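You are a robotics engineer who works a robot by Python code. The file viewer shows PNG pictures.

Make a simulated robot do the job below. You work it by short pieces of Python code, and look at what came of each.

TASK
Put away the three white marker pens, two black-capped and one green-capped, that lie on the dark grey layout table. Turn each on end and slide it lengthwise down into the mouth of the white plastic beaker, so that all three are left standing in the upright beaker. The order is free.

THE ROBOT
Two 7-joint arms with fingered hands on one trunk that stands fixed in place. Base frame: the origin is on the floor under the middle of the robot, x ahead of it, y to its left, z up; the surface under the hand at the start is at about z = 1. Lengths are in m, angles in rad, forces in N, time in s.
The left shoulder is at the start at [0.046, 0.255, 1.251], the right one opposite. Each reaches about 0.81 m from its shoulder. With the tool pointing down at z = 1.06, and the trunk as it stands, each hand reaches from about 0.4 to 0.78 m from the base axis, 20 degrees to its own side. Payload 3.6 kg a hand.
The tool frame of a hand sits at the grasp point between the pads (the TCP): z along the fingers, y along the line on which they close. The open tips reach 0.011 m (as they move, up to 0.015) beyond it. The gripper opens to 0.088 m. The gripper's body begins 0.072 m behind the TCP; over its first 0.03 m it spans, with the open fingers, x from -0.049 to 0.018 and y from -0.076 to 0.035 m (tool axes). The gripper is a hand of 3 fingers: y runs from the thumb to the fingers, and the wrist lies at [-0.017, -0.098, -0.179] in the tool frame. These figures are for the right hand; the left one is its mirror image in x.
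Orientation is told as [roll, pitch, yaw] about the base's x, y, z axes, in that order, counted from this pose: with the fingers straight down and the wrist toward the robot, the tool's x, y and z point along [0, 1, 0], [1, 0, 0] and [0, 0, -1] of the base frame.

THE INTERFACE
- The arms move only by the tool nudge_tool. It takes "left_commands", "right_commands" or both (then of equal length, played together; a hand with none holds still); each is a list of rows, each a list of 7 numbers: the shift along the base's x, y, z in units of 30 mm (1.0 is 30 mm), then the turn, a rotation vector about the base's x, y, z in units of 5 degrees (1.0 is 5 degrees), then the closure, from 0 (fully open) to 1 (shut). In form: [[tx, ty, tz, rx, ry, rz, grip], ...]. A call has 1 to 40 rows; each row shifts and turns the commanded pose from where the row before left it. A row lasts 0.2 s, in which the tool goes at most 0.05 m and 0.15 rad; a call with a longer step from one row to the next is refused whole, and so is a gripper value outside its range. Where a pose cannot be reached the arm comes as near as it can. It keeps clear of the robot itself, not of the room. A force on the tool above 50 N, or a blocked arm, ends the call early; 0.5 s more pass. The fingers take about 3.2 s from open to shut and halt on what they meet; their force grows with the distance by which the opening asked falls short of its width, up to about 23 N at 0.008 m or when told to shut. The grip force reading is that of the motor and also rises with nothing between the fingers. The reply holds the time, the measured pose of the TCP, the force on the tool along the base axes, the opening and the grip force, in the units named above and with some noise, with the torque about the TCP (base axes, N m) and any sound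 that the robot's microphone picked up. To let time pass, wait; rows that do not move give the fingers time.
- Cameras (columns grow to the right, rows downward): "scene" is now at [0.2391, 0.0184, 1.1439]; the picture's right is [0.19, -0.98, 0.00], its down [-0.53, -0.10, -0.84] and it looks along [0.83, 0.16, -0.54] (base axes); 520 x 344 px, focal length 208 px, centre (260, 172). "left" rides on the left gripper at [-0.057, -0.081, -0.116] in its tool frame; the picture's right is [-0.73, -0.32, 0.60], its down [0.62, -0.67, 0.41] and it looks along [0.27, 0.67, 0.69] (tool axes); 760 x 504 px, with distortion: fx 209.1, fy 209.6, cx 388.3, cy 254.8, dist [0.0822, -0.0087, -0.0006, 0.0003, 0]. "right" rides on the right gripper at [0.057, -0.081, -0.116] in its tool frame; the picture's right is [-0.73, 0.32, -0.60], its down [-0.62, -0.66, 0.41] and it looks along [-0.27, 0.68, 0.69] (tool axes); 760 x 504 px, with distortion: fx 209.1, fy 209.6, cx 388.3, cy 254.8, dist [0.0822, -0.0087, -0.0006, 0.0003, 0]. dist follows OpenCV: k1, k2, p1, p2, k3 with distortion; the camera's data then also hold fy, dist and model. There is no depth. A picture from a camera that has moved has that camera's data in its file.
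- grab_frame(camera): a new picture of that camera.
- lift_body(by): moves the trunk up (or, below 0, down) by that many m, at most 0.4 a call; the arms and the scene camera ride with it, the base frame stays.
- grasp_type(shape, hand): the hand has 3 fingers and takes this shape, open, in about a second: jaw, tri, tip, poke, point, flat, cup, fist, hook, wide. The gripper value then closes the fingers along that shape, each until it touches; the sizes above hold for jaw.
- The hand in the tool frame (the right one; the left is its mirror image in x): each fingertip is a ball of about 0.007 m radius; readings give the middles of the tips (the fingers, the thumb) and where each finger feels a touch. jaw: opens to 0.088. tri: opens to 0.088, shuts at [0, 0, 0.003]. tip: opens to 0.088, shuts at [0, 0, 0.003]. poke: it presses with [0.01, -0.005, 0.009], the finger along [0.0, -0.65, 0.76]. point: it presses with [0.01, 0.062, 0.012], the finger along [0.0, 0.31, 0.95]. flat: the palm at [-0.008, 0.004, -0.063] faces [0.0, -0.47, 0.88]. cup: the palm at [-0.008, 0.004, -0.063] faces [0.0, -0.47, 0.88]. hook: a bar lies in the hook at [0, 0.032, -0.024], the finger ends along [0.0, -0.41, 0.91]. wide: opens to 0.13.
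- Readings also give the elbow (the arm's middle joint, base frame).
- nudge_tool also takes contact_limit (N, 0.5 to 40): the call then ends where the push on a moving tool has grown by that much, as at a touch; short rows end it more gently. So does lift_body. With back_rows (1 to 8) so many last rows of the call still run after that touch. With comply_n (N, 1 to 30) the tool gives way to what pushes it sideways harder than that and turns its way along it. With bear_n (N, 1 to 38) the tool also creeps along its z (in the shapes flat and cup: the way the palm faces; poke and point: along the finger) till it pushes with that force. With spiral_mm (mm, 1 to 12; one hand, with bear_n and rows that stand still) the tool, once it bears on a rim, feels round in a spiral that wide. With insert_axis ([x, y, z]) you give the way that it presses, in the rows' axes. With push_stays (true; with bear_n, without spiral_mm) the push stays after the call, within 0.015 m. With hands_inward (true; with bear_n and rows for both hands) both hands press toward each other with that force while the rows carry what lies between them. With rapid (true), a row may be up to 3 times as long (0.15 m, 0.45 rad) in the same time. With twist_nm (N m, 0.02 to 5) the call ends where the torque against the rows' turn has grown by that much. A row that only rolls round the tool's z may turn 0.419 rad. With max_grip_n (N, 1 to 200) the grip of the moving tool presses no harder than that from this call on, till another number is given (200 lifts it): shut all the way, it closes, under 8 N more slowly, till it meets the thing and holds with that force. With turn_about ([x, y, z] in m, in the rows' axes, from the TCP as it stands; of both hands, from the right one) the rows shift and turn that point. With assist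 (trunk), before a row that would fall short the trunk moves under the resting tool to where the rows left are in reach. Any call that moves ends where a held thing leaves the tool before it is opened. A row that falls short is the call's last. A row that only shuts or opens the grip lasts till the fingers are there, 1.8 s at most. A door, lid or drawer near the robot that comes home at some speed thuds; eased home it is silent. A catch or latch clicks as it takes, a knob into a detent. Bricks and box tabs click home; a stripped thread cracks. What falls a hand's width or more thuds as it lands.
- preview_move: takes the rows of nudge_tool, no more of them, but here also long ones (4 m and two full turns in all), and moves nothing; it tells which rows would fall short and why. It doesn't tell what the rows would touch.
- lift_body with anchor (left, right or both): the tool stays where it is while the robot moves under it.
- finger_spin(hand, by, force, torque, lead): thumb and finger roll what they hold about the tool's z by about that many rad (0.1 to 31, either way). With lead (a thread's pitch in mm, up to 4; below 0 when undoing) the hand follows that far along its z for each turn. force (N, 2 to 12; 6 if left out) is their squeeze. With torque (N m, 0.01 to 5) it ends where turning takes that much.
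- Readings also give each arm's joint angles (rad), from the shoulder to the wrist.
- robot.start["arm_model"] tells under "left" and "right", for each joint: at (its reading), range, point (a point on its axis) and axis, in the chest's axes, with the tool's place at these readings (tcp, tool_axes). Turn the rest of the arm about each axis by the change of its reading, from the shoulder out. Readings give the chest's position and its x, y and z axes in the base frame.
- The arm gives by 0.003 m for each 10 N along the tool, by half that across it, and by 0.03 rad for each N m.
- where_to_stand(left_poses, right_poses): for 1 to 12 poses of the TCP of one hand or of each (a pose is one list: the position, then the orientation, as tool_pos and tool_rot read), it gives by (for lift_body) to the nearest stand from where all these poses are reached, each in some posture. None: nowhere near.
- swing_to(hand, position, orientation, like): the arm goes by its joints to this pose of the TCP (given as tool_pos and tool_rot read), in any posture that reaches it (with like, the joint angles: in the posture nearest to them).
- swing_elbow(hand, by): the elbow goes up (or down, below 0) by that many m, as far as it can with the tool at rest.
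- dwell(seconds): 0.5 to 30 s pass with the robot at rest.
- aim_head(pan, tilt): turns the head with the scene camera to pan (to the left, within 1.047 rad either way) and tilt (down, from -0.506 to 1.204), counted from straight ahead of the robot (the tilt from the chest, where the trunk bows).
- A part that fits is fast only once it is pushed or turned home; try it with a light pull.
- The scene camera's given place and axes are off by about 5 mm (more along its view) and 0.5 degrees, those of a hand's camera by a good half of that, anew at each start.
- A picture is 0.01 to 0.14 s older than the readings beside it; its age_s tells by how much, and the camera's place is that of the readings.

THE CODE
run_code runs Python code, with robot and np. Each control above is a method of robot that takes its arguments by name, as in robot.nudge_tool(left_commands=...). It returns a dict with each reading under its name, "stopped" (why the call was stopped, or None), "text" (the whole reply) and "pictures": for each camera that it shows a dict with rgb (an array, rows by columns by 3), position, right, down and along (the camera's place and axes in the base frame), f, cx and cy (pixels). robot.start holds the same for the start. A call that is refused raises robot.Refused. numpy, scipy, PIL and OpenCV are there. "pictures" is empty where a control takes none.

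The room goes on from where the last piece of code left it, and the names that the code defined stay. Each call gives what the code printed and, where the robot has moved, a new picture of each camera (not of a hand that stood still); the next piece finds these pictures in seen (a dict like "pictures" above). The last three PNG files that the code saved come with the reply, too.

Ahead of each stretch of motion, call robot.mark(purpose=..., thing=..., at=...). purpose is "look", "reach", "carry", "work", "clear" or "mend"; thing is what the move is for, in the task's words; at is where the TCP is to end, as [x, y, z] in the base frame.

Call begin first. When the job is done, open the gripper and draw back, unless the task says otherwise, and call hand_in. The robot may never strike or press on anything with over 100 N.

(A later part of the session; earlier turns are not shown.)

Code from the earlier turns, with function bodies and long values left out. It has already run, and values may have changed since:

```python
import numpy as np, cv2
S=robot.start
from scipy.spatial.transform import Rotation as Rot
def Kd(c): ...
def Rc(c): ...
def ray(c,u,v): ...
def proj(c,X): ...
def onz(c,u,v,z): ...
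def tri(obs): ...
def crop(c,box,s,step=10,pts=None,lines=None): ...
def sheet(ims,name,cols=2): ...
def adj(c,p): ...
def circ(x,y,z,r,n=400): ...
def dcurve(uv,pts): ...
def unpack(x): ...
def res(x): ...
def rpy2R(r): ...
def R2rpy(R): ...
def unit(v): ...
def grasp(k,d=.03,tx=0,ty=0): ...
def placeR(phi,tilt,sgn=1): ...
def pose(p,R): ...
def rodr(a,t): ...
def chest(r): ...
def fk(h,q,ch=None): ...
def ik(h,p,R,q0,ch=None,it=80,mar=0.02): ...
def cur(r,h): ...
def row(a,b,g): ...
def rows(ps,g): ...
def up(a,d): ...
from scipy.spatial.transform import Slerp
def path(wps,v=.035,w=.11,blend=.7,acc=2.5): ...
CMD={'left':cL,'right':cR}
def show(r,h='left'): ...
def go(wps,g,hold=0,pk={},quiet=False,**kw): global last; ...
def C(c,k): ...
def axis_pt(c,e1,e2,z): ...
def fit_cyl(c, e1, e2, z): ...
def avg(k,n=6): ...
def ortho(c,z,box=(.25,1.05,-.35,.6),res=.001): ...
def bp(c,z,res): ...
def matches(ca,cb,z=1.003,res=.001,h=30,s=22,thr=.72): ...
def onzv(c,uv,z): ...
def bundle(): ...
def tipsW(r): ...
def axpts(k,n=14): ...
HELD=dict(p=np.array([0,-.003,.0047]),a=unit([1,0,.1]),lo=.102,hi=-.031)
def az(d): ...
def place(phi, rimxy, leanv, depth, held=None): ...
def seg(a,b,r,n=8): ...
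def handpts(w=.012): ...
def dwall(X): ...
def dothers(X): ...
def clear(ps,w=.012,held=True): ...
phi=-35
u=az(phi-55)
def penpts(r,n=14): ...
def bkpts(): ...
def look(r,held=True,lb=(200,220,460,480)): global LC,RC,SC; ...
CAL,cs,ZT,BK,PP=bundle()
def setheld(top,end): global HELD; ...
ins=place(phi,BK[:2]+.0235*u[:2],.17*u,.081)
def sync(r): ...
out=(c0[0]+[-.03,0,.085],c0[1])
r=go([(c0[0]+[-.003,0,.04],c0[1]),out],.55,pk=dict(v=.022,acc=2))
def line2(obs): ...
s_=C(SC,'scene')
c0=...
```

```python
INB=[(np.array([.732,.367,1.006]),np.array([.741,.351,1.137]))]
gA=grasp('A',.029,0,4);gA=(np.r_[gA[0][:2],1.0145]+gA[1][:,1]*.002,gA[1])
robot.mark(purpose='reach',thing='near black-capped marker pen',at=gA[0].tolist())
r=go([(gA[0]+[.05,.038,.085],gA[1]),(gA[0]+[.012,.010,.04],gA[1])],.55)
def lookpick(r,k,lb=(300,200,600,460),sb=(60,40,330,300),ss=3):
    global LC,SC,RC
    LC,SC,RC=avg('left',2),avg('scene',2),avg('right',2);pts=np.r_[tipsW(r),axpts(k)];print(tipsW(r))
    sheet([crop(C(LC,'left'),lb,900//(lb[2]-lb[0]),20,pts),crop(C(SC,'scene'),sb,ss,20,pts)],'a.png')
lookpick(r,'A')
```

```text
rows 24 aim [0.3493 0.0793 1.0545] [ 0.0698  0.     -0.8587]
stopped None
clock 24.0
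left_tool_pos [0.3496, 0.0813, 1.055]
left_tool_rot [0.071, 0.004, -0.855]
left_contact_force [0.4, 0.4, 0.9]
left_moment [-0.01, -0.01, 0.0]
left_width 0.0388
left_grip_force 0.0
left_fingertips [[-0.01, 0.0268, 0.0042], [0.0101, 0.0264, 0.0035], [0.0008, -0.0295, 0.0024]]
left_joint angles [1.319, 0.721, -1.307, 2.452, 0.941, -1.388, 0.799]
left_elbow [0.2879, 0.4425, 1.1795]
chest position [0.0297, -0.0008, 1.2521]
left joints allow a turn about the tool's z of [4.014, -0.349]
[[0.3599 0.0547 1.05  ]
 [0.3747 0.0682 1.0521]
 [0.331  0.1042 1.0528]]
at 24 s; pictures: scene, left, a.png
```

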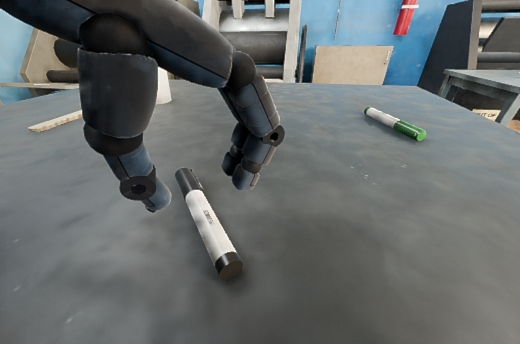

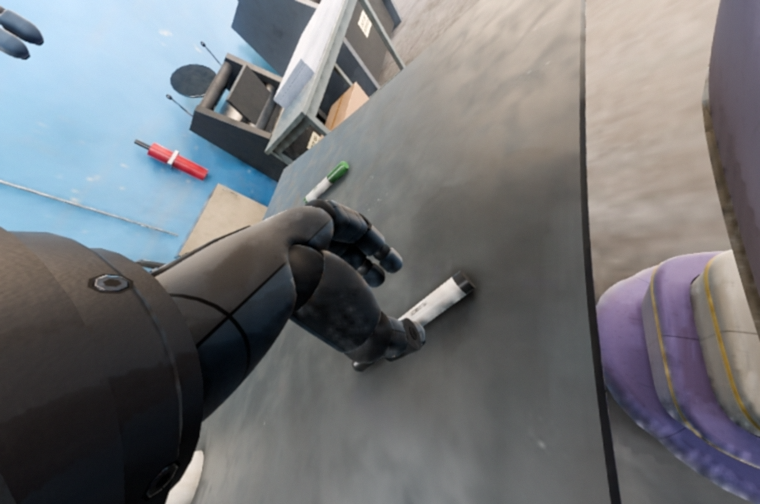

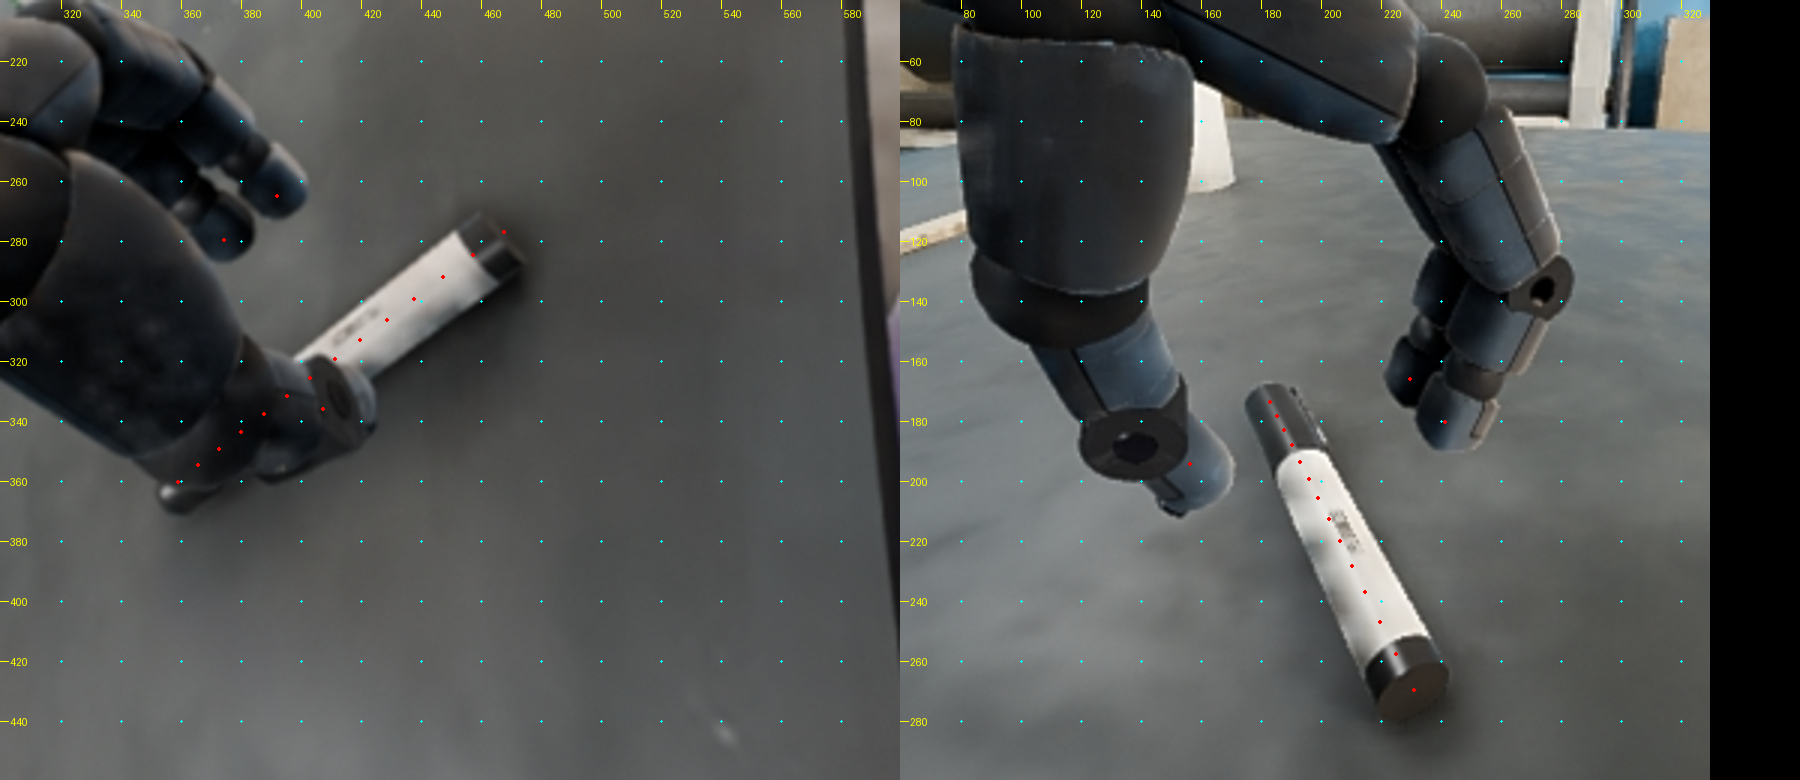

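```python
gA=(np.r_[gA[0][:2]+[0,-.0005],1.0135],gA[1])
robot.mark(purpose='reach',thing='near black-capped marker pen',at=gA[0].tolist())
r=go([gA],.55,pk=dict(v=.014,acc=2))
if not r['stopped'] and abs(r['left_tool_pos'][2]-1.0135)<.002 and np.linalg.norm(r['left_contact_force'])<4:
    c=robot.grab_frame(camera='scene')['pictures']['scene']
    white=c['rgb'][242:248,218:228].mean();print('white',white)
    if white>130:
        r=robot.nudge_tool(left_commands=[[0,0,0,0,0,0,1]],max_grip_n=10);show(r)
lookpick(r,'A',(290,220,470,400))
```

```text
rows 6 aim [0.3373 0.0688 1.0135] [ 0.0698  0.     -0.8587]
stopped None
clock 25.6
left_tool_pos [0.3373, 0.0696, 1.0149]
left_tool_rot [0.071, 0.004, -0.855]
left_contact_force [0.0, -0.3, 0.2]
left_moment [-0.02, 0.0, 0.0]
left_width 0.0388
left_grip_force 0.1
left_fingertips [[-0.01, 0.0268, 0.0042], [0.0101, 0.0264, 0.0035], [0.0008, -0.0295, 0.0024]]
left_joint angles [1.218, 0.688, -1.389, 2.452, 0.77, -1.374, 0.831]
left_elbow [0.2836, 0.4313, 1.1516]
chest position [0.0297, -0.0008, 1.2521]
left joints allow a turn about the tool's z of [4.014, -0.175]
white 211.96666666666667
stopped None
clock 27.3
left_tool_pos [0.3374, 0.0699, 1.0147]
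left_tool_rot [0.071, 0.004, -0.855]
left_contact_force [0.3, 0.2, -0.5]
left_moment [-0.01, 0.03, -0.01]
left_width 0.012
left_grip_force 9.9
left_fingertips [[-0.0097, 0.011, 0.003], [0.0105, 0.0109, 0.0027], [-0.0003, -0.0162, 0.0021]]
left_joint angles [1.218, 0.689, -1.389, 2.452, 0.768, -1.374, 0.831]
left_elbow [0.2836, 0.4313, 1.1516]
chest position [0.0297, -0.0008, 1.2521]
left_mean force [-0.08, 0.01, 0.08]
left_touch [[-0.0095, 0.0059, 0.0035], [0.0103, 0.006, 0.0052], [-0.0002, -0.0107, 0.0036]]
right_mean force [-0.01, 0.18, -0.06]
left joints allow a turn about the tool's z of [4.014, -0.175]
[[0.3375 0.0554 1.011 ]
 [0.3526 0.0687 1.0127]
 [0.3267 0.082  1.0126]]
at 27 s; pictures: scene, left, a.png
```

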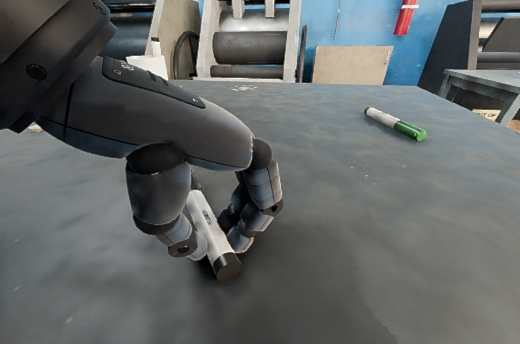

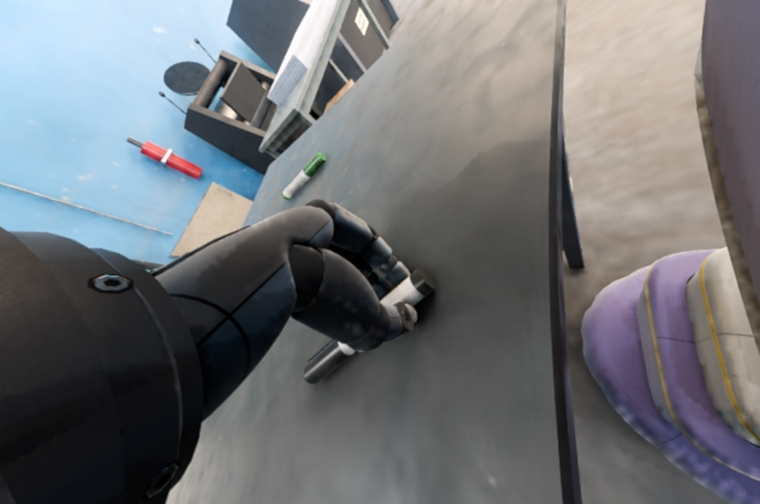

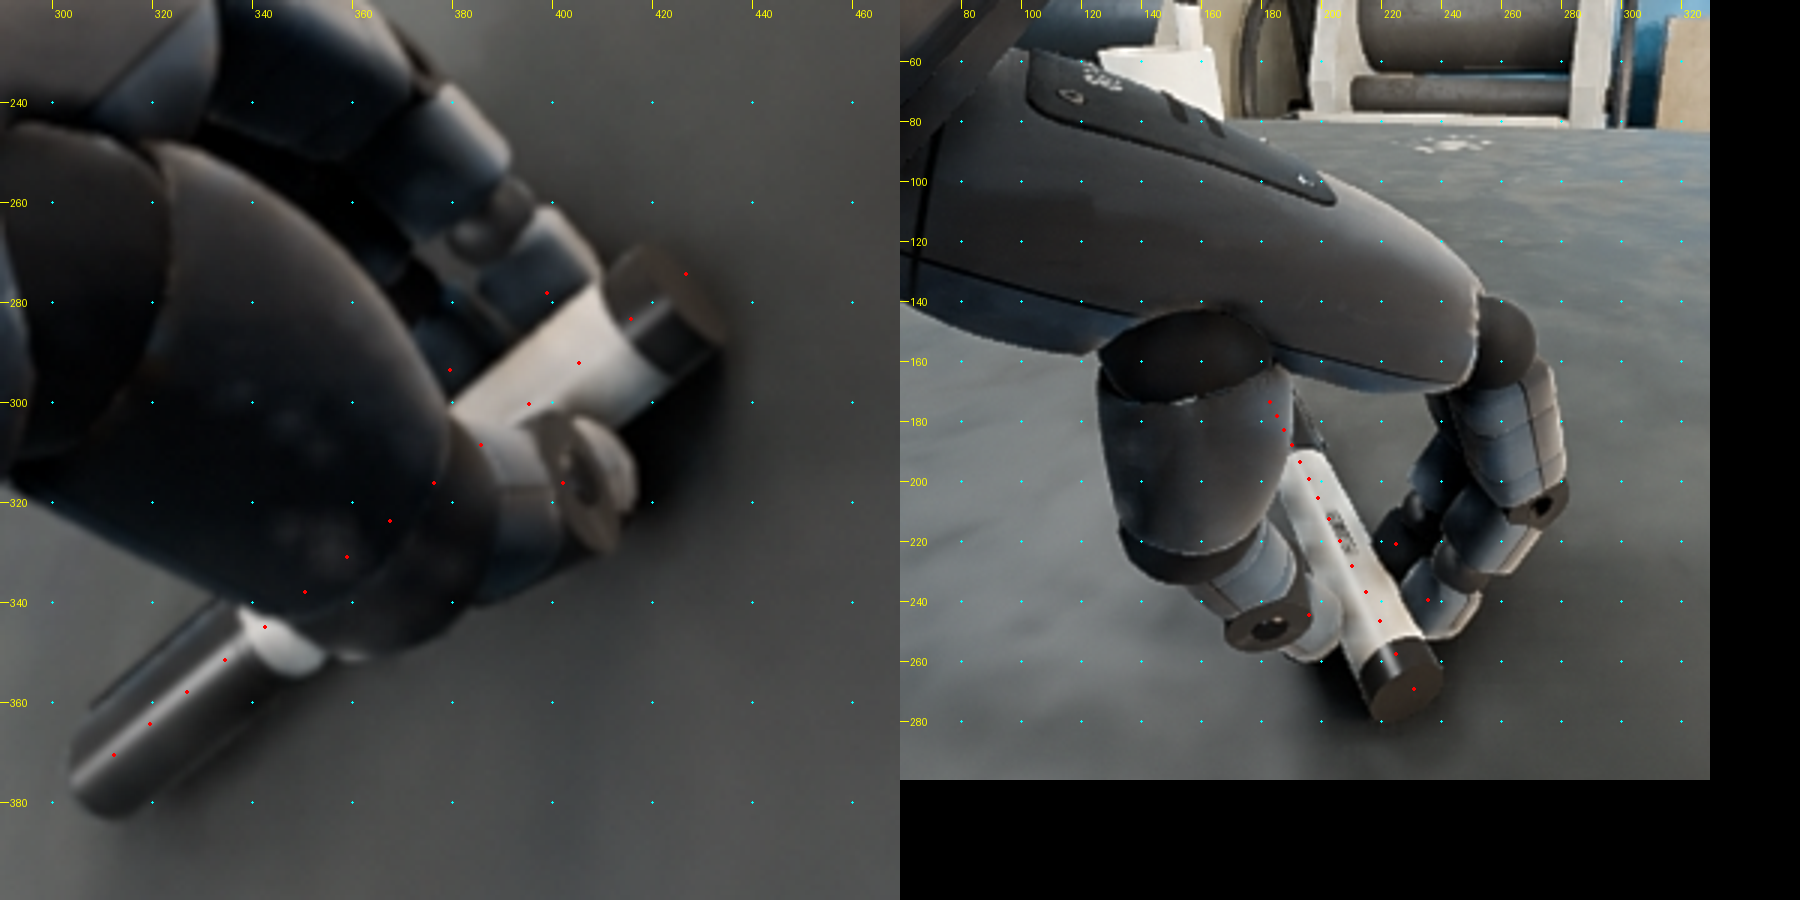

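```python
setheld([-.028,-.004,.002],[.1045,-.004,.0115])
phi=-45;u=az(28)
hov=place(phi,BK[:2]+.018*u[:2],.16*u,-.03);ins=place(phi,BK[:2]+.0235*u[:2],.16*u,.077)
c0=CMD['left'];midR=Slerp([0,1],Rot.from_matrix([c0[1],hov[1]]))
wps=[(c0[0]+[.012,.01,.05],c0[1]),(np.array([.52,.255,1.2]),midR(.45).as_matrix()),(hov[0]+[-.06,-.01,.028],midR(.9).as_matrix()),hov]
ps=path([c0]+wps);clear(ps+[ins]);clear([ins],.035,False)
print(robot.preview_move(left_commands=rows(ps+[ins],1))['text'])
```

```text
{'p': array([ 0.   , -0.004,  0.004]), 'a': array([0.9974, 0.    , 0.0715]), 'lo': np.float64(0.10476825306080369), 'hi': np.float64(-0.028071876418205775)}
[0.3373 0.0688 1.0135] hand: wall 0.421 table -0.000 pens 0.438 | pen: wall 0.357 pens 0.372 [0.4142 0.1405 1.0093]
[0.3389 0.0702 1.0197] hand: wall 0.419 table 0.006 pens 0.436 | pen: wall 0.354 pens 0.370 [0.4157 0.1419 1.0155]
[0.3439 0.0746 1.038 ] hand: wall 0.412 table 0.024 pens 0.428 | pen: wall 0.347 pens 0.363 [0.4206 0.1465 1.0334]
[0.3554 0.0855 1.0634] hand: wall 0.395 table 0.049 pens 0.410 | pen: wall 0.330 pens 0.347 [0.4302 0.1591 1.0565]
[0.3716 0.1019 1.081 ] hand: wall 0.370 table 0.066 pens 0.384 | pen: wall 0.308 pens 0.327 [0.4422 0.1788 1.0685]
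[0.3895 0.1203 1.0956] hand: wall 0.342 table 0.080 pens 0.356 | pen: wall 0.285 pens 0.305 [0.4549 0.2005 1.0763]
[0.4075 0.1389 1.1101] hand: wall 0.316 table 0.094 pens 0.328 | pen: wall 0.263 pens 0.284 [0.4673 0.2214 1.0836]
[0.4256 0.1576 1.1245] hand: wall 0.291 table 0.108 pens 0.303 | pen: wall 0.243 pens 0.264 [0.4795 0.2414 1.0908]
[0.4436 0.1762 1.1389] hand: wall 0.269 table 0.122 pens 0.279 | pen: wall 0.223 pens 0.246 [0.4916 0.2603 1.098 ]
[0.4616 0.1948 1.1533] hand: wall 0.248 table 0.136 pens 0.258 | pen: wall 0.204 pens 0.229 [0.5037 0.2784 1.1052]
[0.4797 0.2134 1.1678] hand: wall 0.231 table 0.151 pens 0.239 | pen: wall 0.187 pens 0.212 [0.5158 0.2954 1.1126]
[0.4978 0.232  1.1821] hand: wall 0.215 table 0.165 pens 0.223 | pen: wall 0.170 pens 0.197 [0.5279 0.3115 1.1201]
[0.5162 0.2499 1.1951] hand: wall 0.202 table 0.178 pens 0.208 | pen: wall 0.155 pens 0.183 [0.5405 0.326  1.1266]
[0.5355 0.2662 1.2046] hand: wall 0.189 table 0.188 pens 0.191 | pen: wall 0.139 pens 0.168 [0.5543 0.3379 1.13  ]
[0.5554 0.2813 1.2116] hand: wall 0.174 table 0.195 pens 0.173 | pen: wall 0.124 pens 0.153 [0.5689 0.3479 1.1313]
[0.5755 0.2963 1.2183] hand: wall 0.158 table 0.202 pens 0.157 | pen: wall 0.108 pens 0.138 [0.584  0.3569 1.1327]
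[0.5956 0.3112 1.2249] hand: wall 0.145 table 0.208 pens 0.140 | pen: wall 0.093 pens 0.123 [0.5995 0.3651 1.1346]
[0.6157 0.3261 1.2315] hand: wall 0.135 table 0.214 pens 0.125 | pen: wall 0.078 pens 0.109 [0.6153 0.3727 1.1371]
[0.6357 0.341  1.2381] hand: wall 0.129 table 0.219 pens 0.113 | pen: wall 0.065 pens 0.094 [0.6317 0.3797 1.1403]
[0.6558 0.3559 1.2447] hand: wall 0.128 table 0.225 pens 0.106 | pen: wall 0.053 pens 0.080 [0.6486 0.3863 1.1442]
[0.6759 0.3708 1.2512] hand: wall 0.130 table 0.226 pens 0.103 | pen: wall 0.046 pens 0.068 [0.666  0.3924 1.1487]
[0.6965 0.3851 1.2565] hand: wall 0.135 table 0.225 pens 0.104 | pen: wall 0.042 pens 0.056 [0.6845 0.3976 1.1527]
[0.72   0.3959 1.2551] hand: wall 0.129 table 0.218 pens 0.102 | pen: wall 0.039 pens 0.042 [0.7065 0.3992 1.1508]
[0.7472 0.4022 1.2449] hand: wall 0.112 table 0.203 pens 0.096 | pen: wall 0.036 pens 0.028 [0.7328 0.3963 1.1408]
[0.7642 0.4052 1.2371] hand: wall 0.101 table 0.192 pens 0.092 | pen: wall 0.027 pens 0.024 [0.7496 0.3936 1.1336]
[0.7699 0.4062 1.2345] hand: wall 0.098 table 0.189 pens 0.091 | pen: wall 0.023 pens 0.025 [0.7553 0.3927 1.1311]
[0.7599 0.4008 1.1288] hand: wall 0.005 table 0.083 pens 0.021 | pen: wall 0.004 pens 0.007 [0.7452 0.3874 1.0255]
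[0.7599 0.4008 1.1288] hand: wall 0.009 table 0.083 pens 0.011
every row is in reach
left fingertips at the last pose, as now bent (base frame): [[0.772, 0.408, 1.136], [0.768, 0.407, 1.117], [0.75, 0.389, 1.131]]
at 27 s; pictures: scene
```

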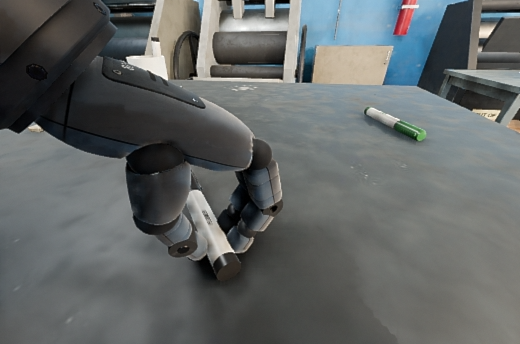

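```python
robot.mark(purpose='carry',thing='second black-capped marker pen into the beaker',at=ins[0].tolist())
r=go(wps,1)
look(r)
```

```text
rows 25 aim [0.7699 0.4062 1.2345] [-1.4525  0.1517  0.789 ]
stopped None
clock 33.3
left_tool_pos [0.771, 0.4061, 1.237]
left_tool_rot [-1.453, 0.153, 0.786]
left_contact_force [0.8, -0.6, -0.2]
left_moment [0.0, 0.01, 0.0]
left_width 0.0119
left_grip_force 10.2
left_fingertips [[-0.0097, 0.011, 0.003], [0.0105, 0.0109, 0.0027], [-0.0003, -0.0162, 0.0021]]
left_joint angles [1.365, 0.735, -0.885, 0.897, 1.374, -0.445, 1.339]
left_elbow [0.2883, 0.4483, 1.204]
chest position [0.0303, 0.0011, 1.2511]
left_touch [[-0.0099, 0.0058, 0.003], [0.0094, 0.0057, 0.005], [0.0007, -0.0107, 0.0036]]
left joints allow a turn about the tool's z of [0.175, -0.698]
at 33 s; pictures: scene, left, a.png, b.png
```

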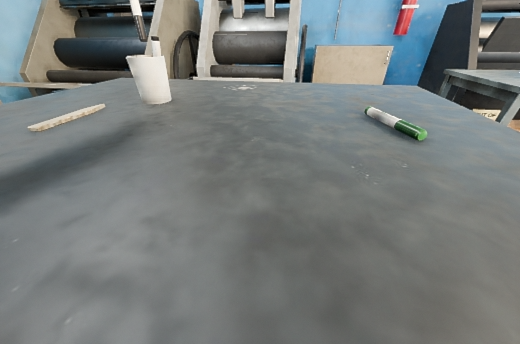

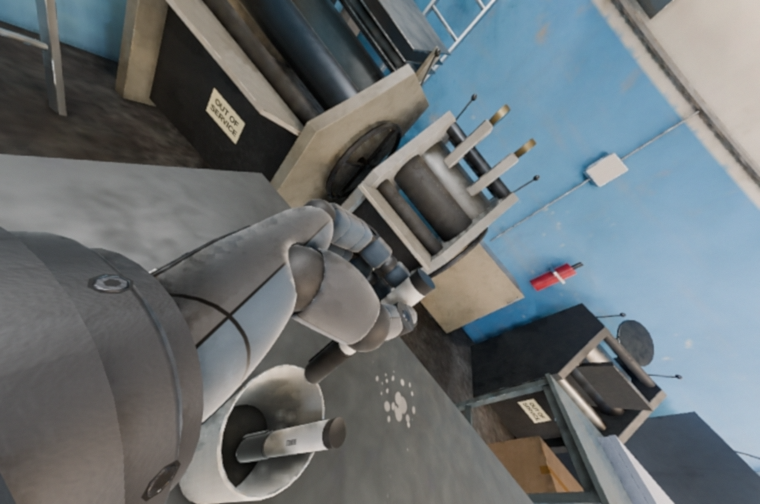

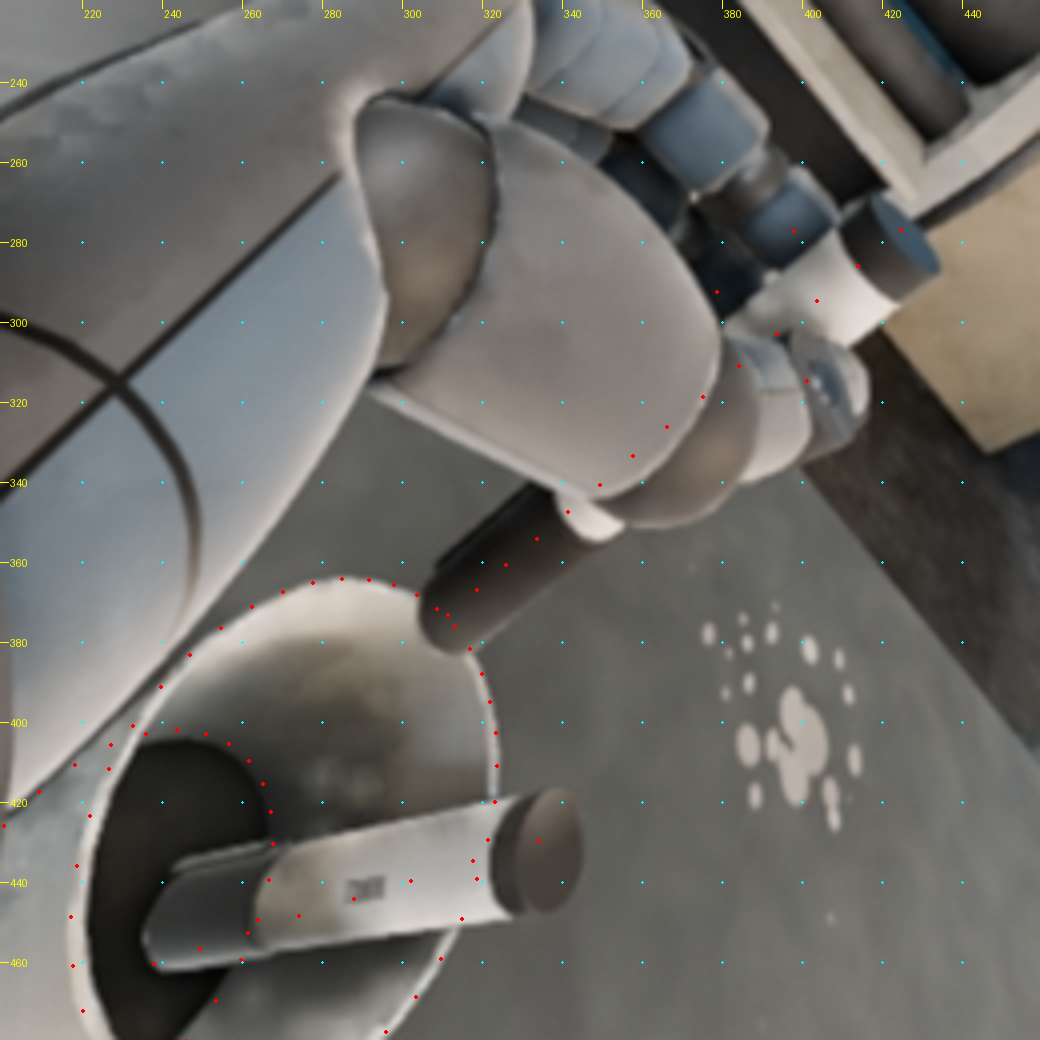

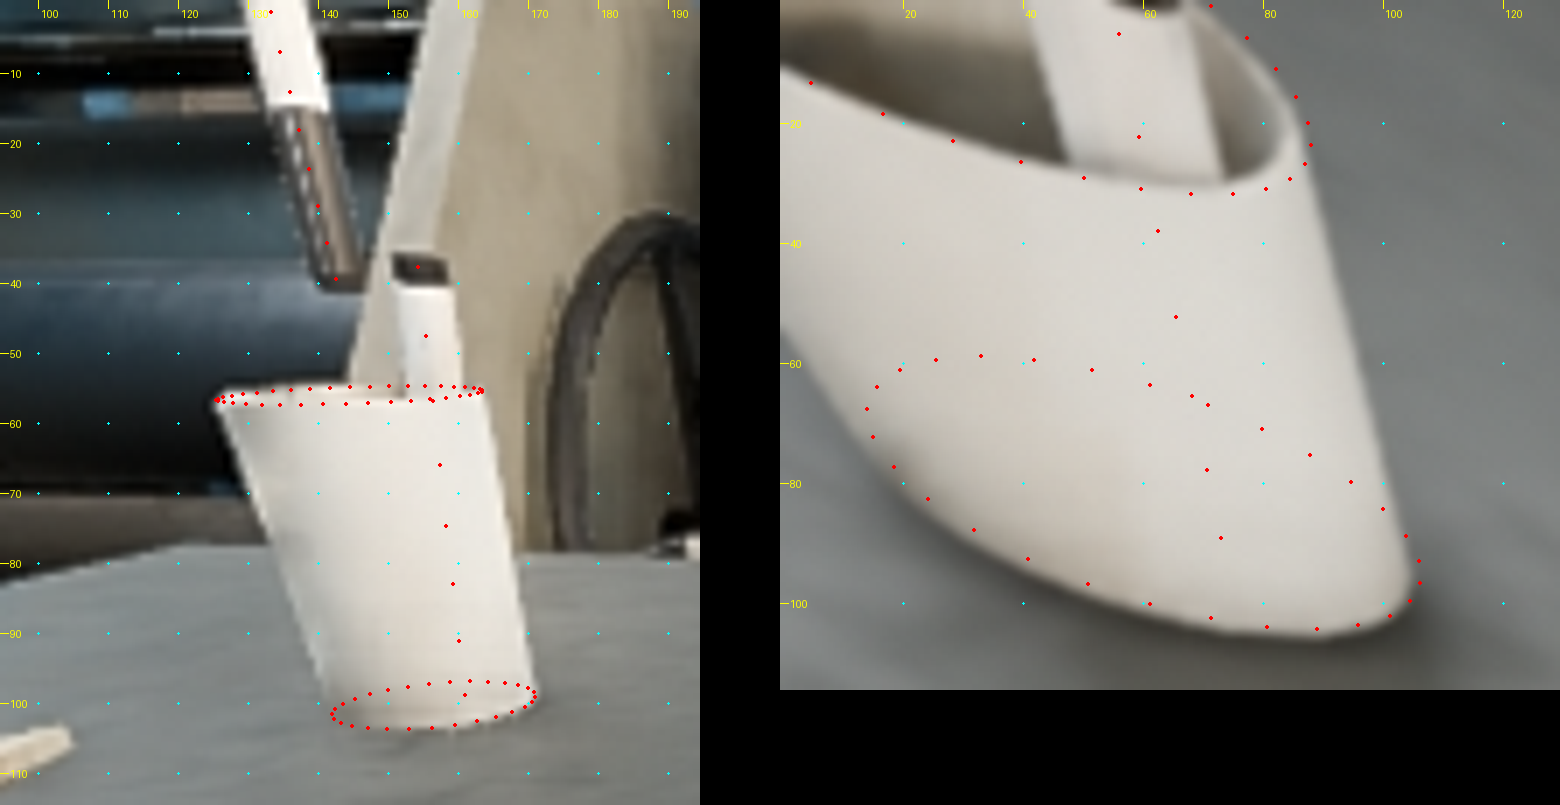

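```python
b=onz(C(LC,'left'),245,450,1.006);t,_=tri([(C(LC,'left'),337,432),(C(SC,'scene'),154.2,36.3)]);print(b,t,_)
INB=[(b,t)]
ins=place(phi,BK[:2]+.0235*u[:2],.16*u,.078)
sync(r);clear([ins]);clear([ins],.033,False)
robot.mark(purpose='carry',thing='second black-capped marker pen into the beaker',at=ins[0].tolist())
r=go([ins],1,pk=dict(v=.014,acc=2))
look(r)
```

```text
[0.7396 0.3681 1.006 ] [0.74   0.3494 1.1397] [0.0002, 0.0002]
[0.7597 0.4007 1.1278] hand: wall 0.004 table 0.082 pens 0.021 | pen: wall 0.005 pens 0.004 [0.7451 0.3873 1.0245]
[0.7597 0.4007 1.1278] hand: wall 0.008 table 0.082 pens 0.013
rows 10 aim [0.7597 0.4007 1.1278] [-1.4525  0.1517  0.789 ]
stopped None
clock 35.6
left_tool_pos [0.7595, 0.4009, 1.1252]
left_tool_rot [-1.449, 0.154, 0.787]
left_contact_force [0.1, 0.1, 0.1]
left_moment [-0.01, 0.0, 0.01]
left_width 0.0119
left_grip_force 10.0
left_fingertips [[-0.0097, 0.011, 0.003], [0.0105, 0.0109, 0.0027], [-0.0003, -0.0162, 0.0021]]
left_joint angles [1.14, 0.733, -0.869, 0.922, 1.511, -0.25, 1.173]
left_elbow [0.2697, 0.447, 1.1512]
chest position [0.0302, 0.0012, 1.2513]
left_touch [[-0.0102, 0.0063, 0.0025], [0.0093, 0.0057, 0.0047], [-0.001, -0.0107, 0.0034]]
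left joints allow a turn about the tool's z of [0.0, -1.047]
at 36 s; pictures: scene, left, a.png, b.png
```

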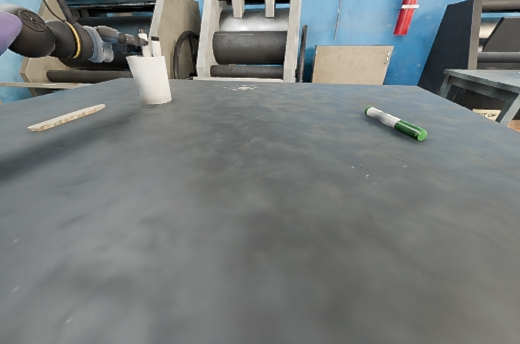

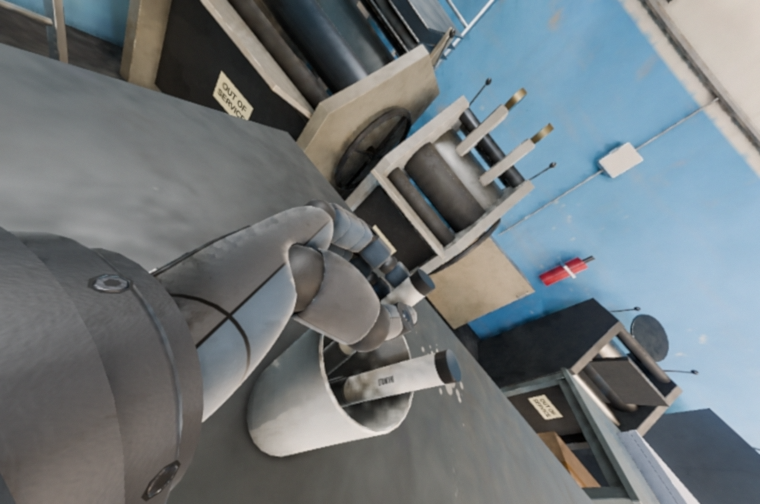

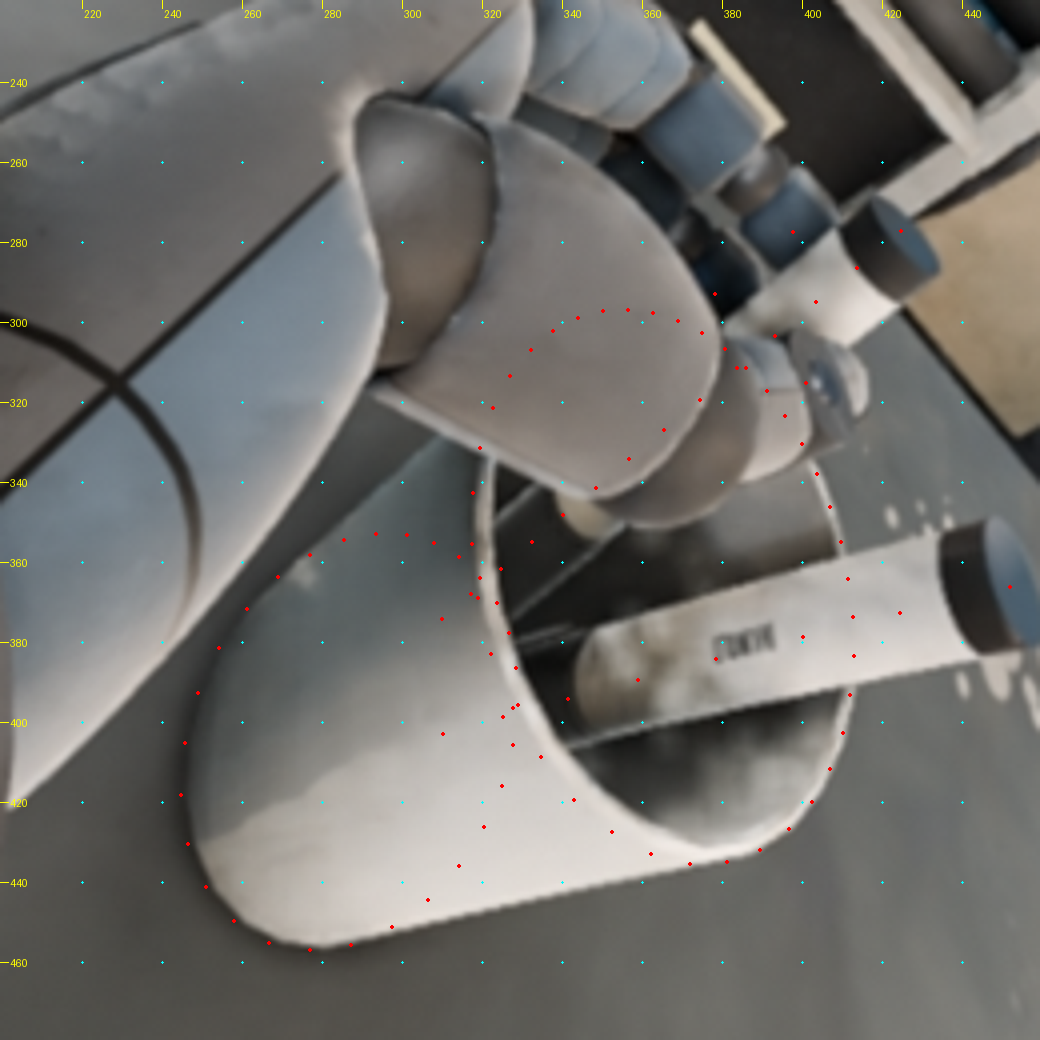

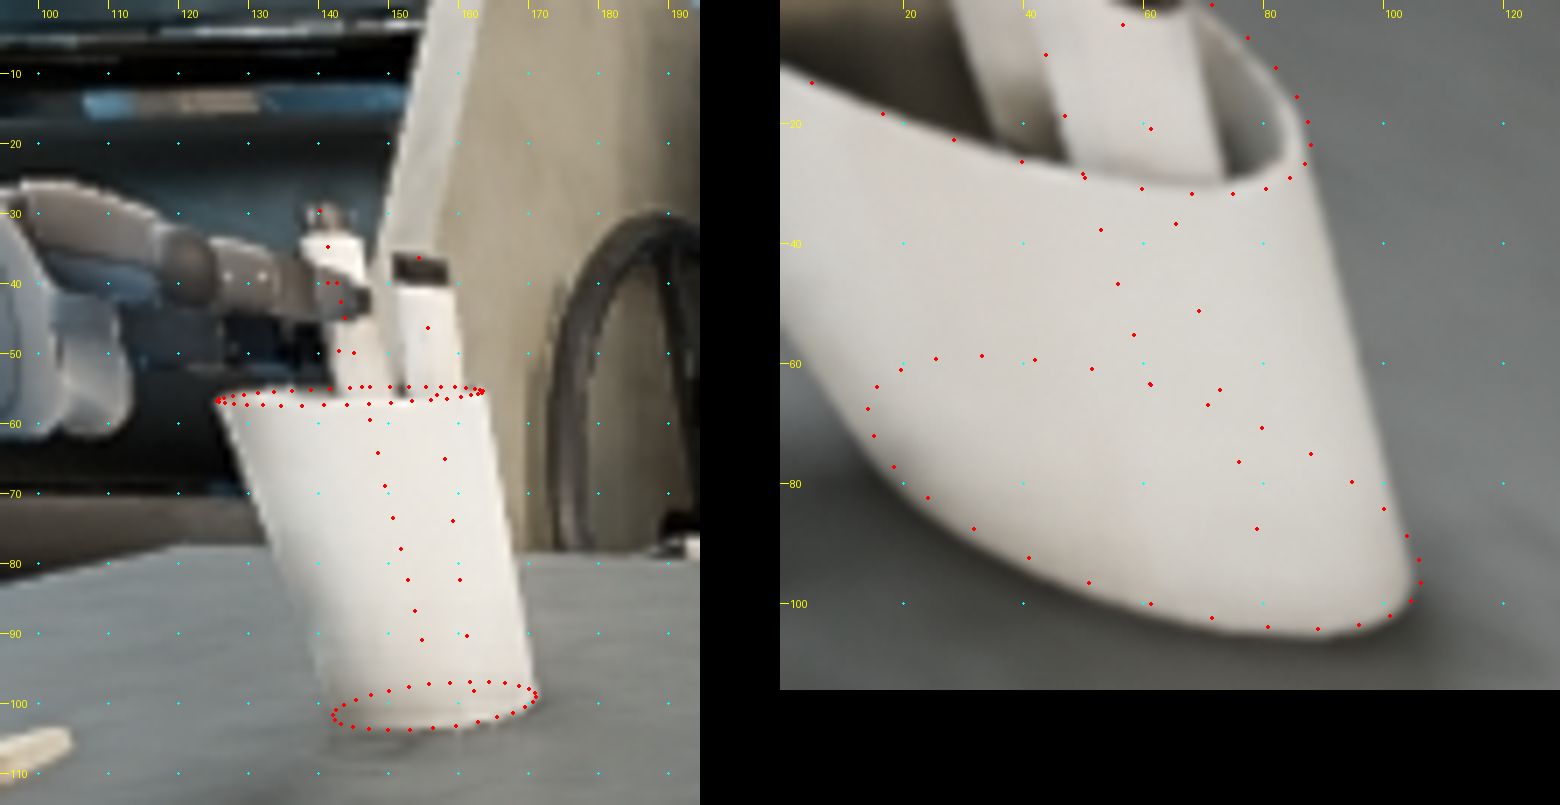

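```python
c0=CMD['left'];out=(c0[0]+[-.025,-.005,.085],c0[1])
robot.mark(purpose='clear',thing='second black-capped marker pen in the beaker',at=out[0].tolist())
r=robot.nudge_tool(left_commands=[[0,0,0,0,0,0,.61]]);print(r['stopped'],r['left_width'],r.get('left_touch'),[k for k in r if k not in S])
r=go([(c0[0]+[.001,.003,.042],c0[1]),out],.61,pk=dict(v=.022,acc=2))
look(r,False,(220,240,480,500))
sheet([crop(C(RC,'right'),(300,285,380,380),7,10,axpts('G')),crop(C(SC,'scene'),(350,90,440,155),8,10,axpts('G'))],'c.png')
gG=grasp('G',.028,-5,9);gG=(np.r_[gG[0][:2],1.0145]+gG[1][:,1]*[.002,.002,0],gG[1])
c0=CMD['left'];cR=cur(r,'right');midR=Slerp([0,1],Rot.from_matrix([c0[1],gG[1]]))
psL=path([c0,(np.array([.67,.25,1.205]),midR(.25).as_matrix()),(gG[0]+[-.002,.035,.085],gG[1]),(gG[0]+[-.002,.004,.04],gG[1])])
park=(np.array([.52,-.31,1.33]),cR[1]);psR=path([cR,park]);psR+=[psR[-1]]*(len(psL)-len(psR))
print(len(psL),robot.preview_move(left_commands=rows(psL+[gG],.55),right_commands=rows(psR+[park],0))['text'])
```

```text
None 0.0326 None ['left_mean force', 'right_mean force', "left joints allow a turn about the tool's z of"]
rows 7 aim [0.7347 0.3957 1.2128] [-1.4525  0.1517  0.789 ]
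stopped None
clock 38.7
left_tool_pos [0.7333, 0.3945, 1.211]
left_tool_rot [-1.449, 0.154, 0.787]
left_contact_force [-0.4, 0.3, 0.0]
left_moment [0.0, 0.02, -0.03]
left_width 0.0329
left_grip_force 0.2
left_fingertips [[-0.0102, 0.024, 0.0041], [0.0093, 0.0242, 0.0037], [-0.0008, -0.0266, 0.0032]]
left_joint angles [1.201, 0.873, -0.85, 1.211, 1.082, -0.424, 1.707]
left_elbow [0.2511, 0.4782, 1.1752]
chest position [0.0301, 0.0012, 1.2513]
left joints allow a turn about the tool's z of [1.222, -1.222]
28 every row is in reach
left fingertips at the last pose, as now bent (base frame): [[0.602, -0.186, 1.009], [0.62, -0.179, 1.012], [0.593, -0.136, 1.007]]
right fingertips at the last pose, as now bent (base frame): [[0.568, -0.303, 1.328], [0.568, -0.323, 1.328], [0.466, -0.313, 1.33]]
at 39 s; pictures: scene, left, a.png, b.png, c.png
```

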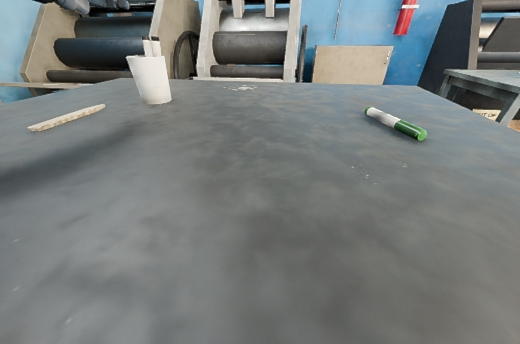

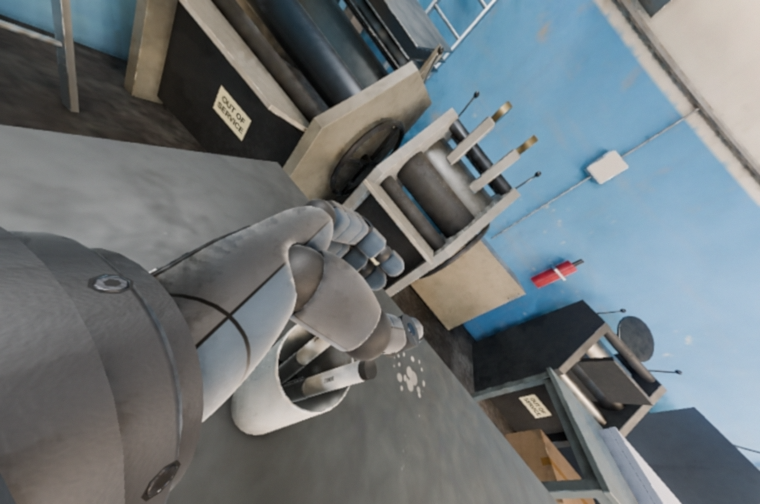

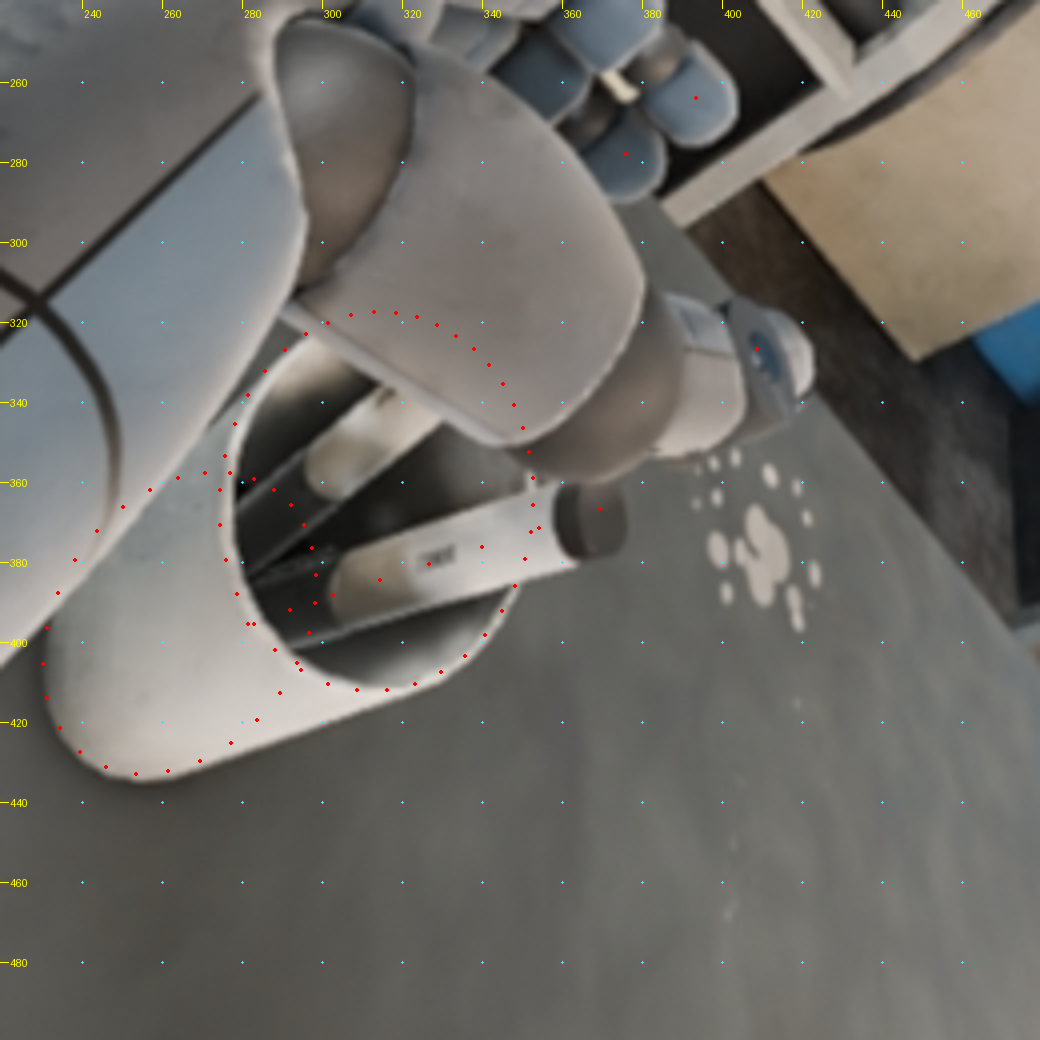

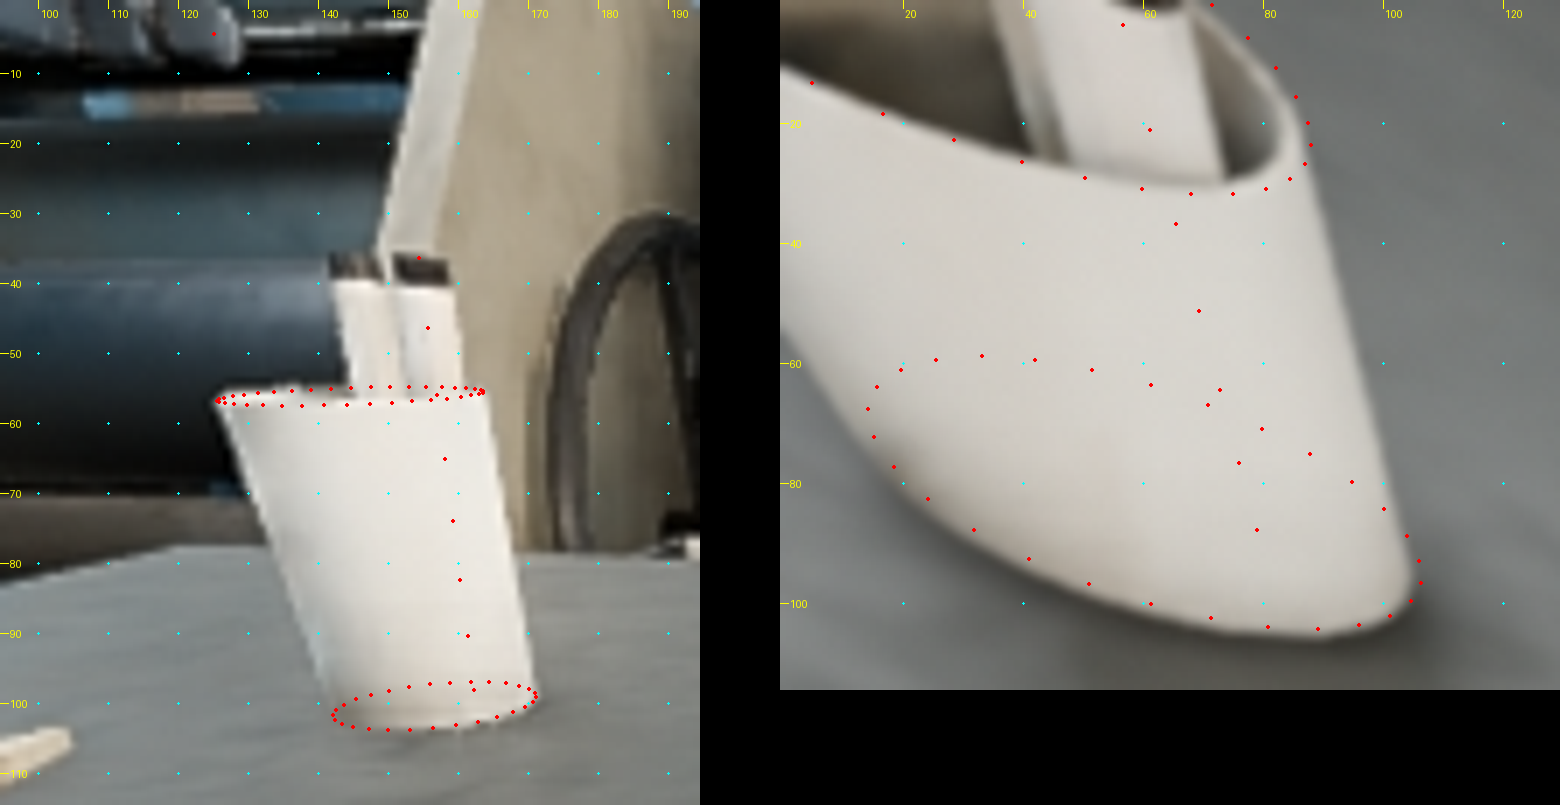

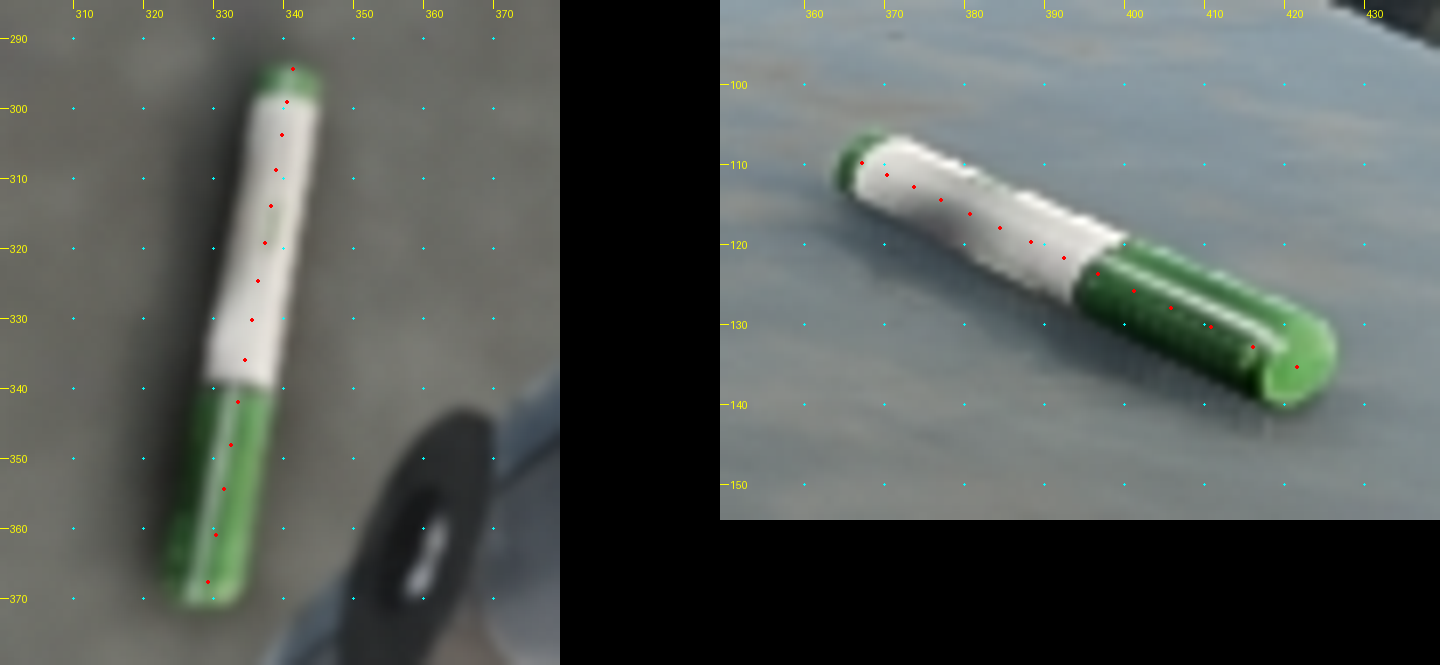

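```python
l2=line2([(C(SC,'scene'),(145.5,40),(148,55)),(C(LC,'left'),(280,374),(322,340))]);print(l2)
INB=INB[:1]+[(l2[0],l2[2]+[0,0,.003])]
Hh=handpts(.04);print('min clearance',min((dothers(p+Hh[:,:3]@R.T)-Hh[:,3]).min() for p,R in psL))
assert min((dothers(p+Hh[:,:3]@R.T)-Hh[:,3]).min() for p,R in psL)>.02
robot.mark(purpose='reach',thing='green-capped marker pen',at=gG[0].tolist())
r=robot.nudge_tool(left_commands=rows(psL,.61),right_commands=rows(psR,0));CMD['left']=psL[-1];CMD['right']=park;print(psL[-1][0]);show(r)
lookpick(r,'G',(320,220,500,400),(330,50,460,160),7)
```

```text
[array([0.7396, 0.3884, 1.0064]), array([0.7584, 0.3905, 1.1015]), array([0.7654, 0.3912, 1.137 ])]
min clearance 0.04392537711804201
[ 0.6013 -0.1574  1.0545]
stopped None
clock 45.1
left_tool_pos [0.6015, -0.1558, 1.0519]
left_tool_rot [0.159, -0.086, -1.207]
left_contact_force [0.3, -0.2, -0.6]
left_moment [-0.02, 0.01, 0.01]
left_width 0.0329
left_grip_force 0.1
left_fingertips [[-0.0102, 0.024, 0.0041], [0.0093, 0.0242, 0.0037], [-0.0008, -0.0266, 0.0032]]
left_joint angles [1.541, -0.25, -1.438, 0.635, 1.517, -0.848, -0.428]
left_elbow [0.3406, 0.1485, 1.2252]
chest position [0.0304, -0.0018, 1.2513]
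left joints allow a turn about the tool's z of [0.0, -1.222]
right joints allow a turn about the tool's z of [1.92, -1.571]
[[ 0.6014 -0.182   1.0483]
 [ 0.6193 -0.175   1.0518]
 [ 0.5919 -0.1314  1.0463]]
at 45 s; pictures: scene, right, left, a.png
```

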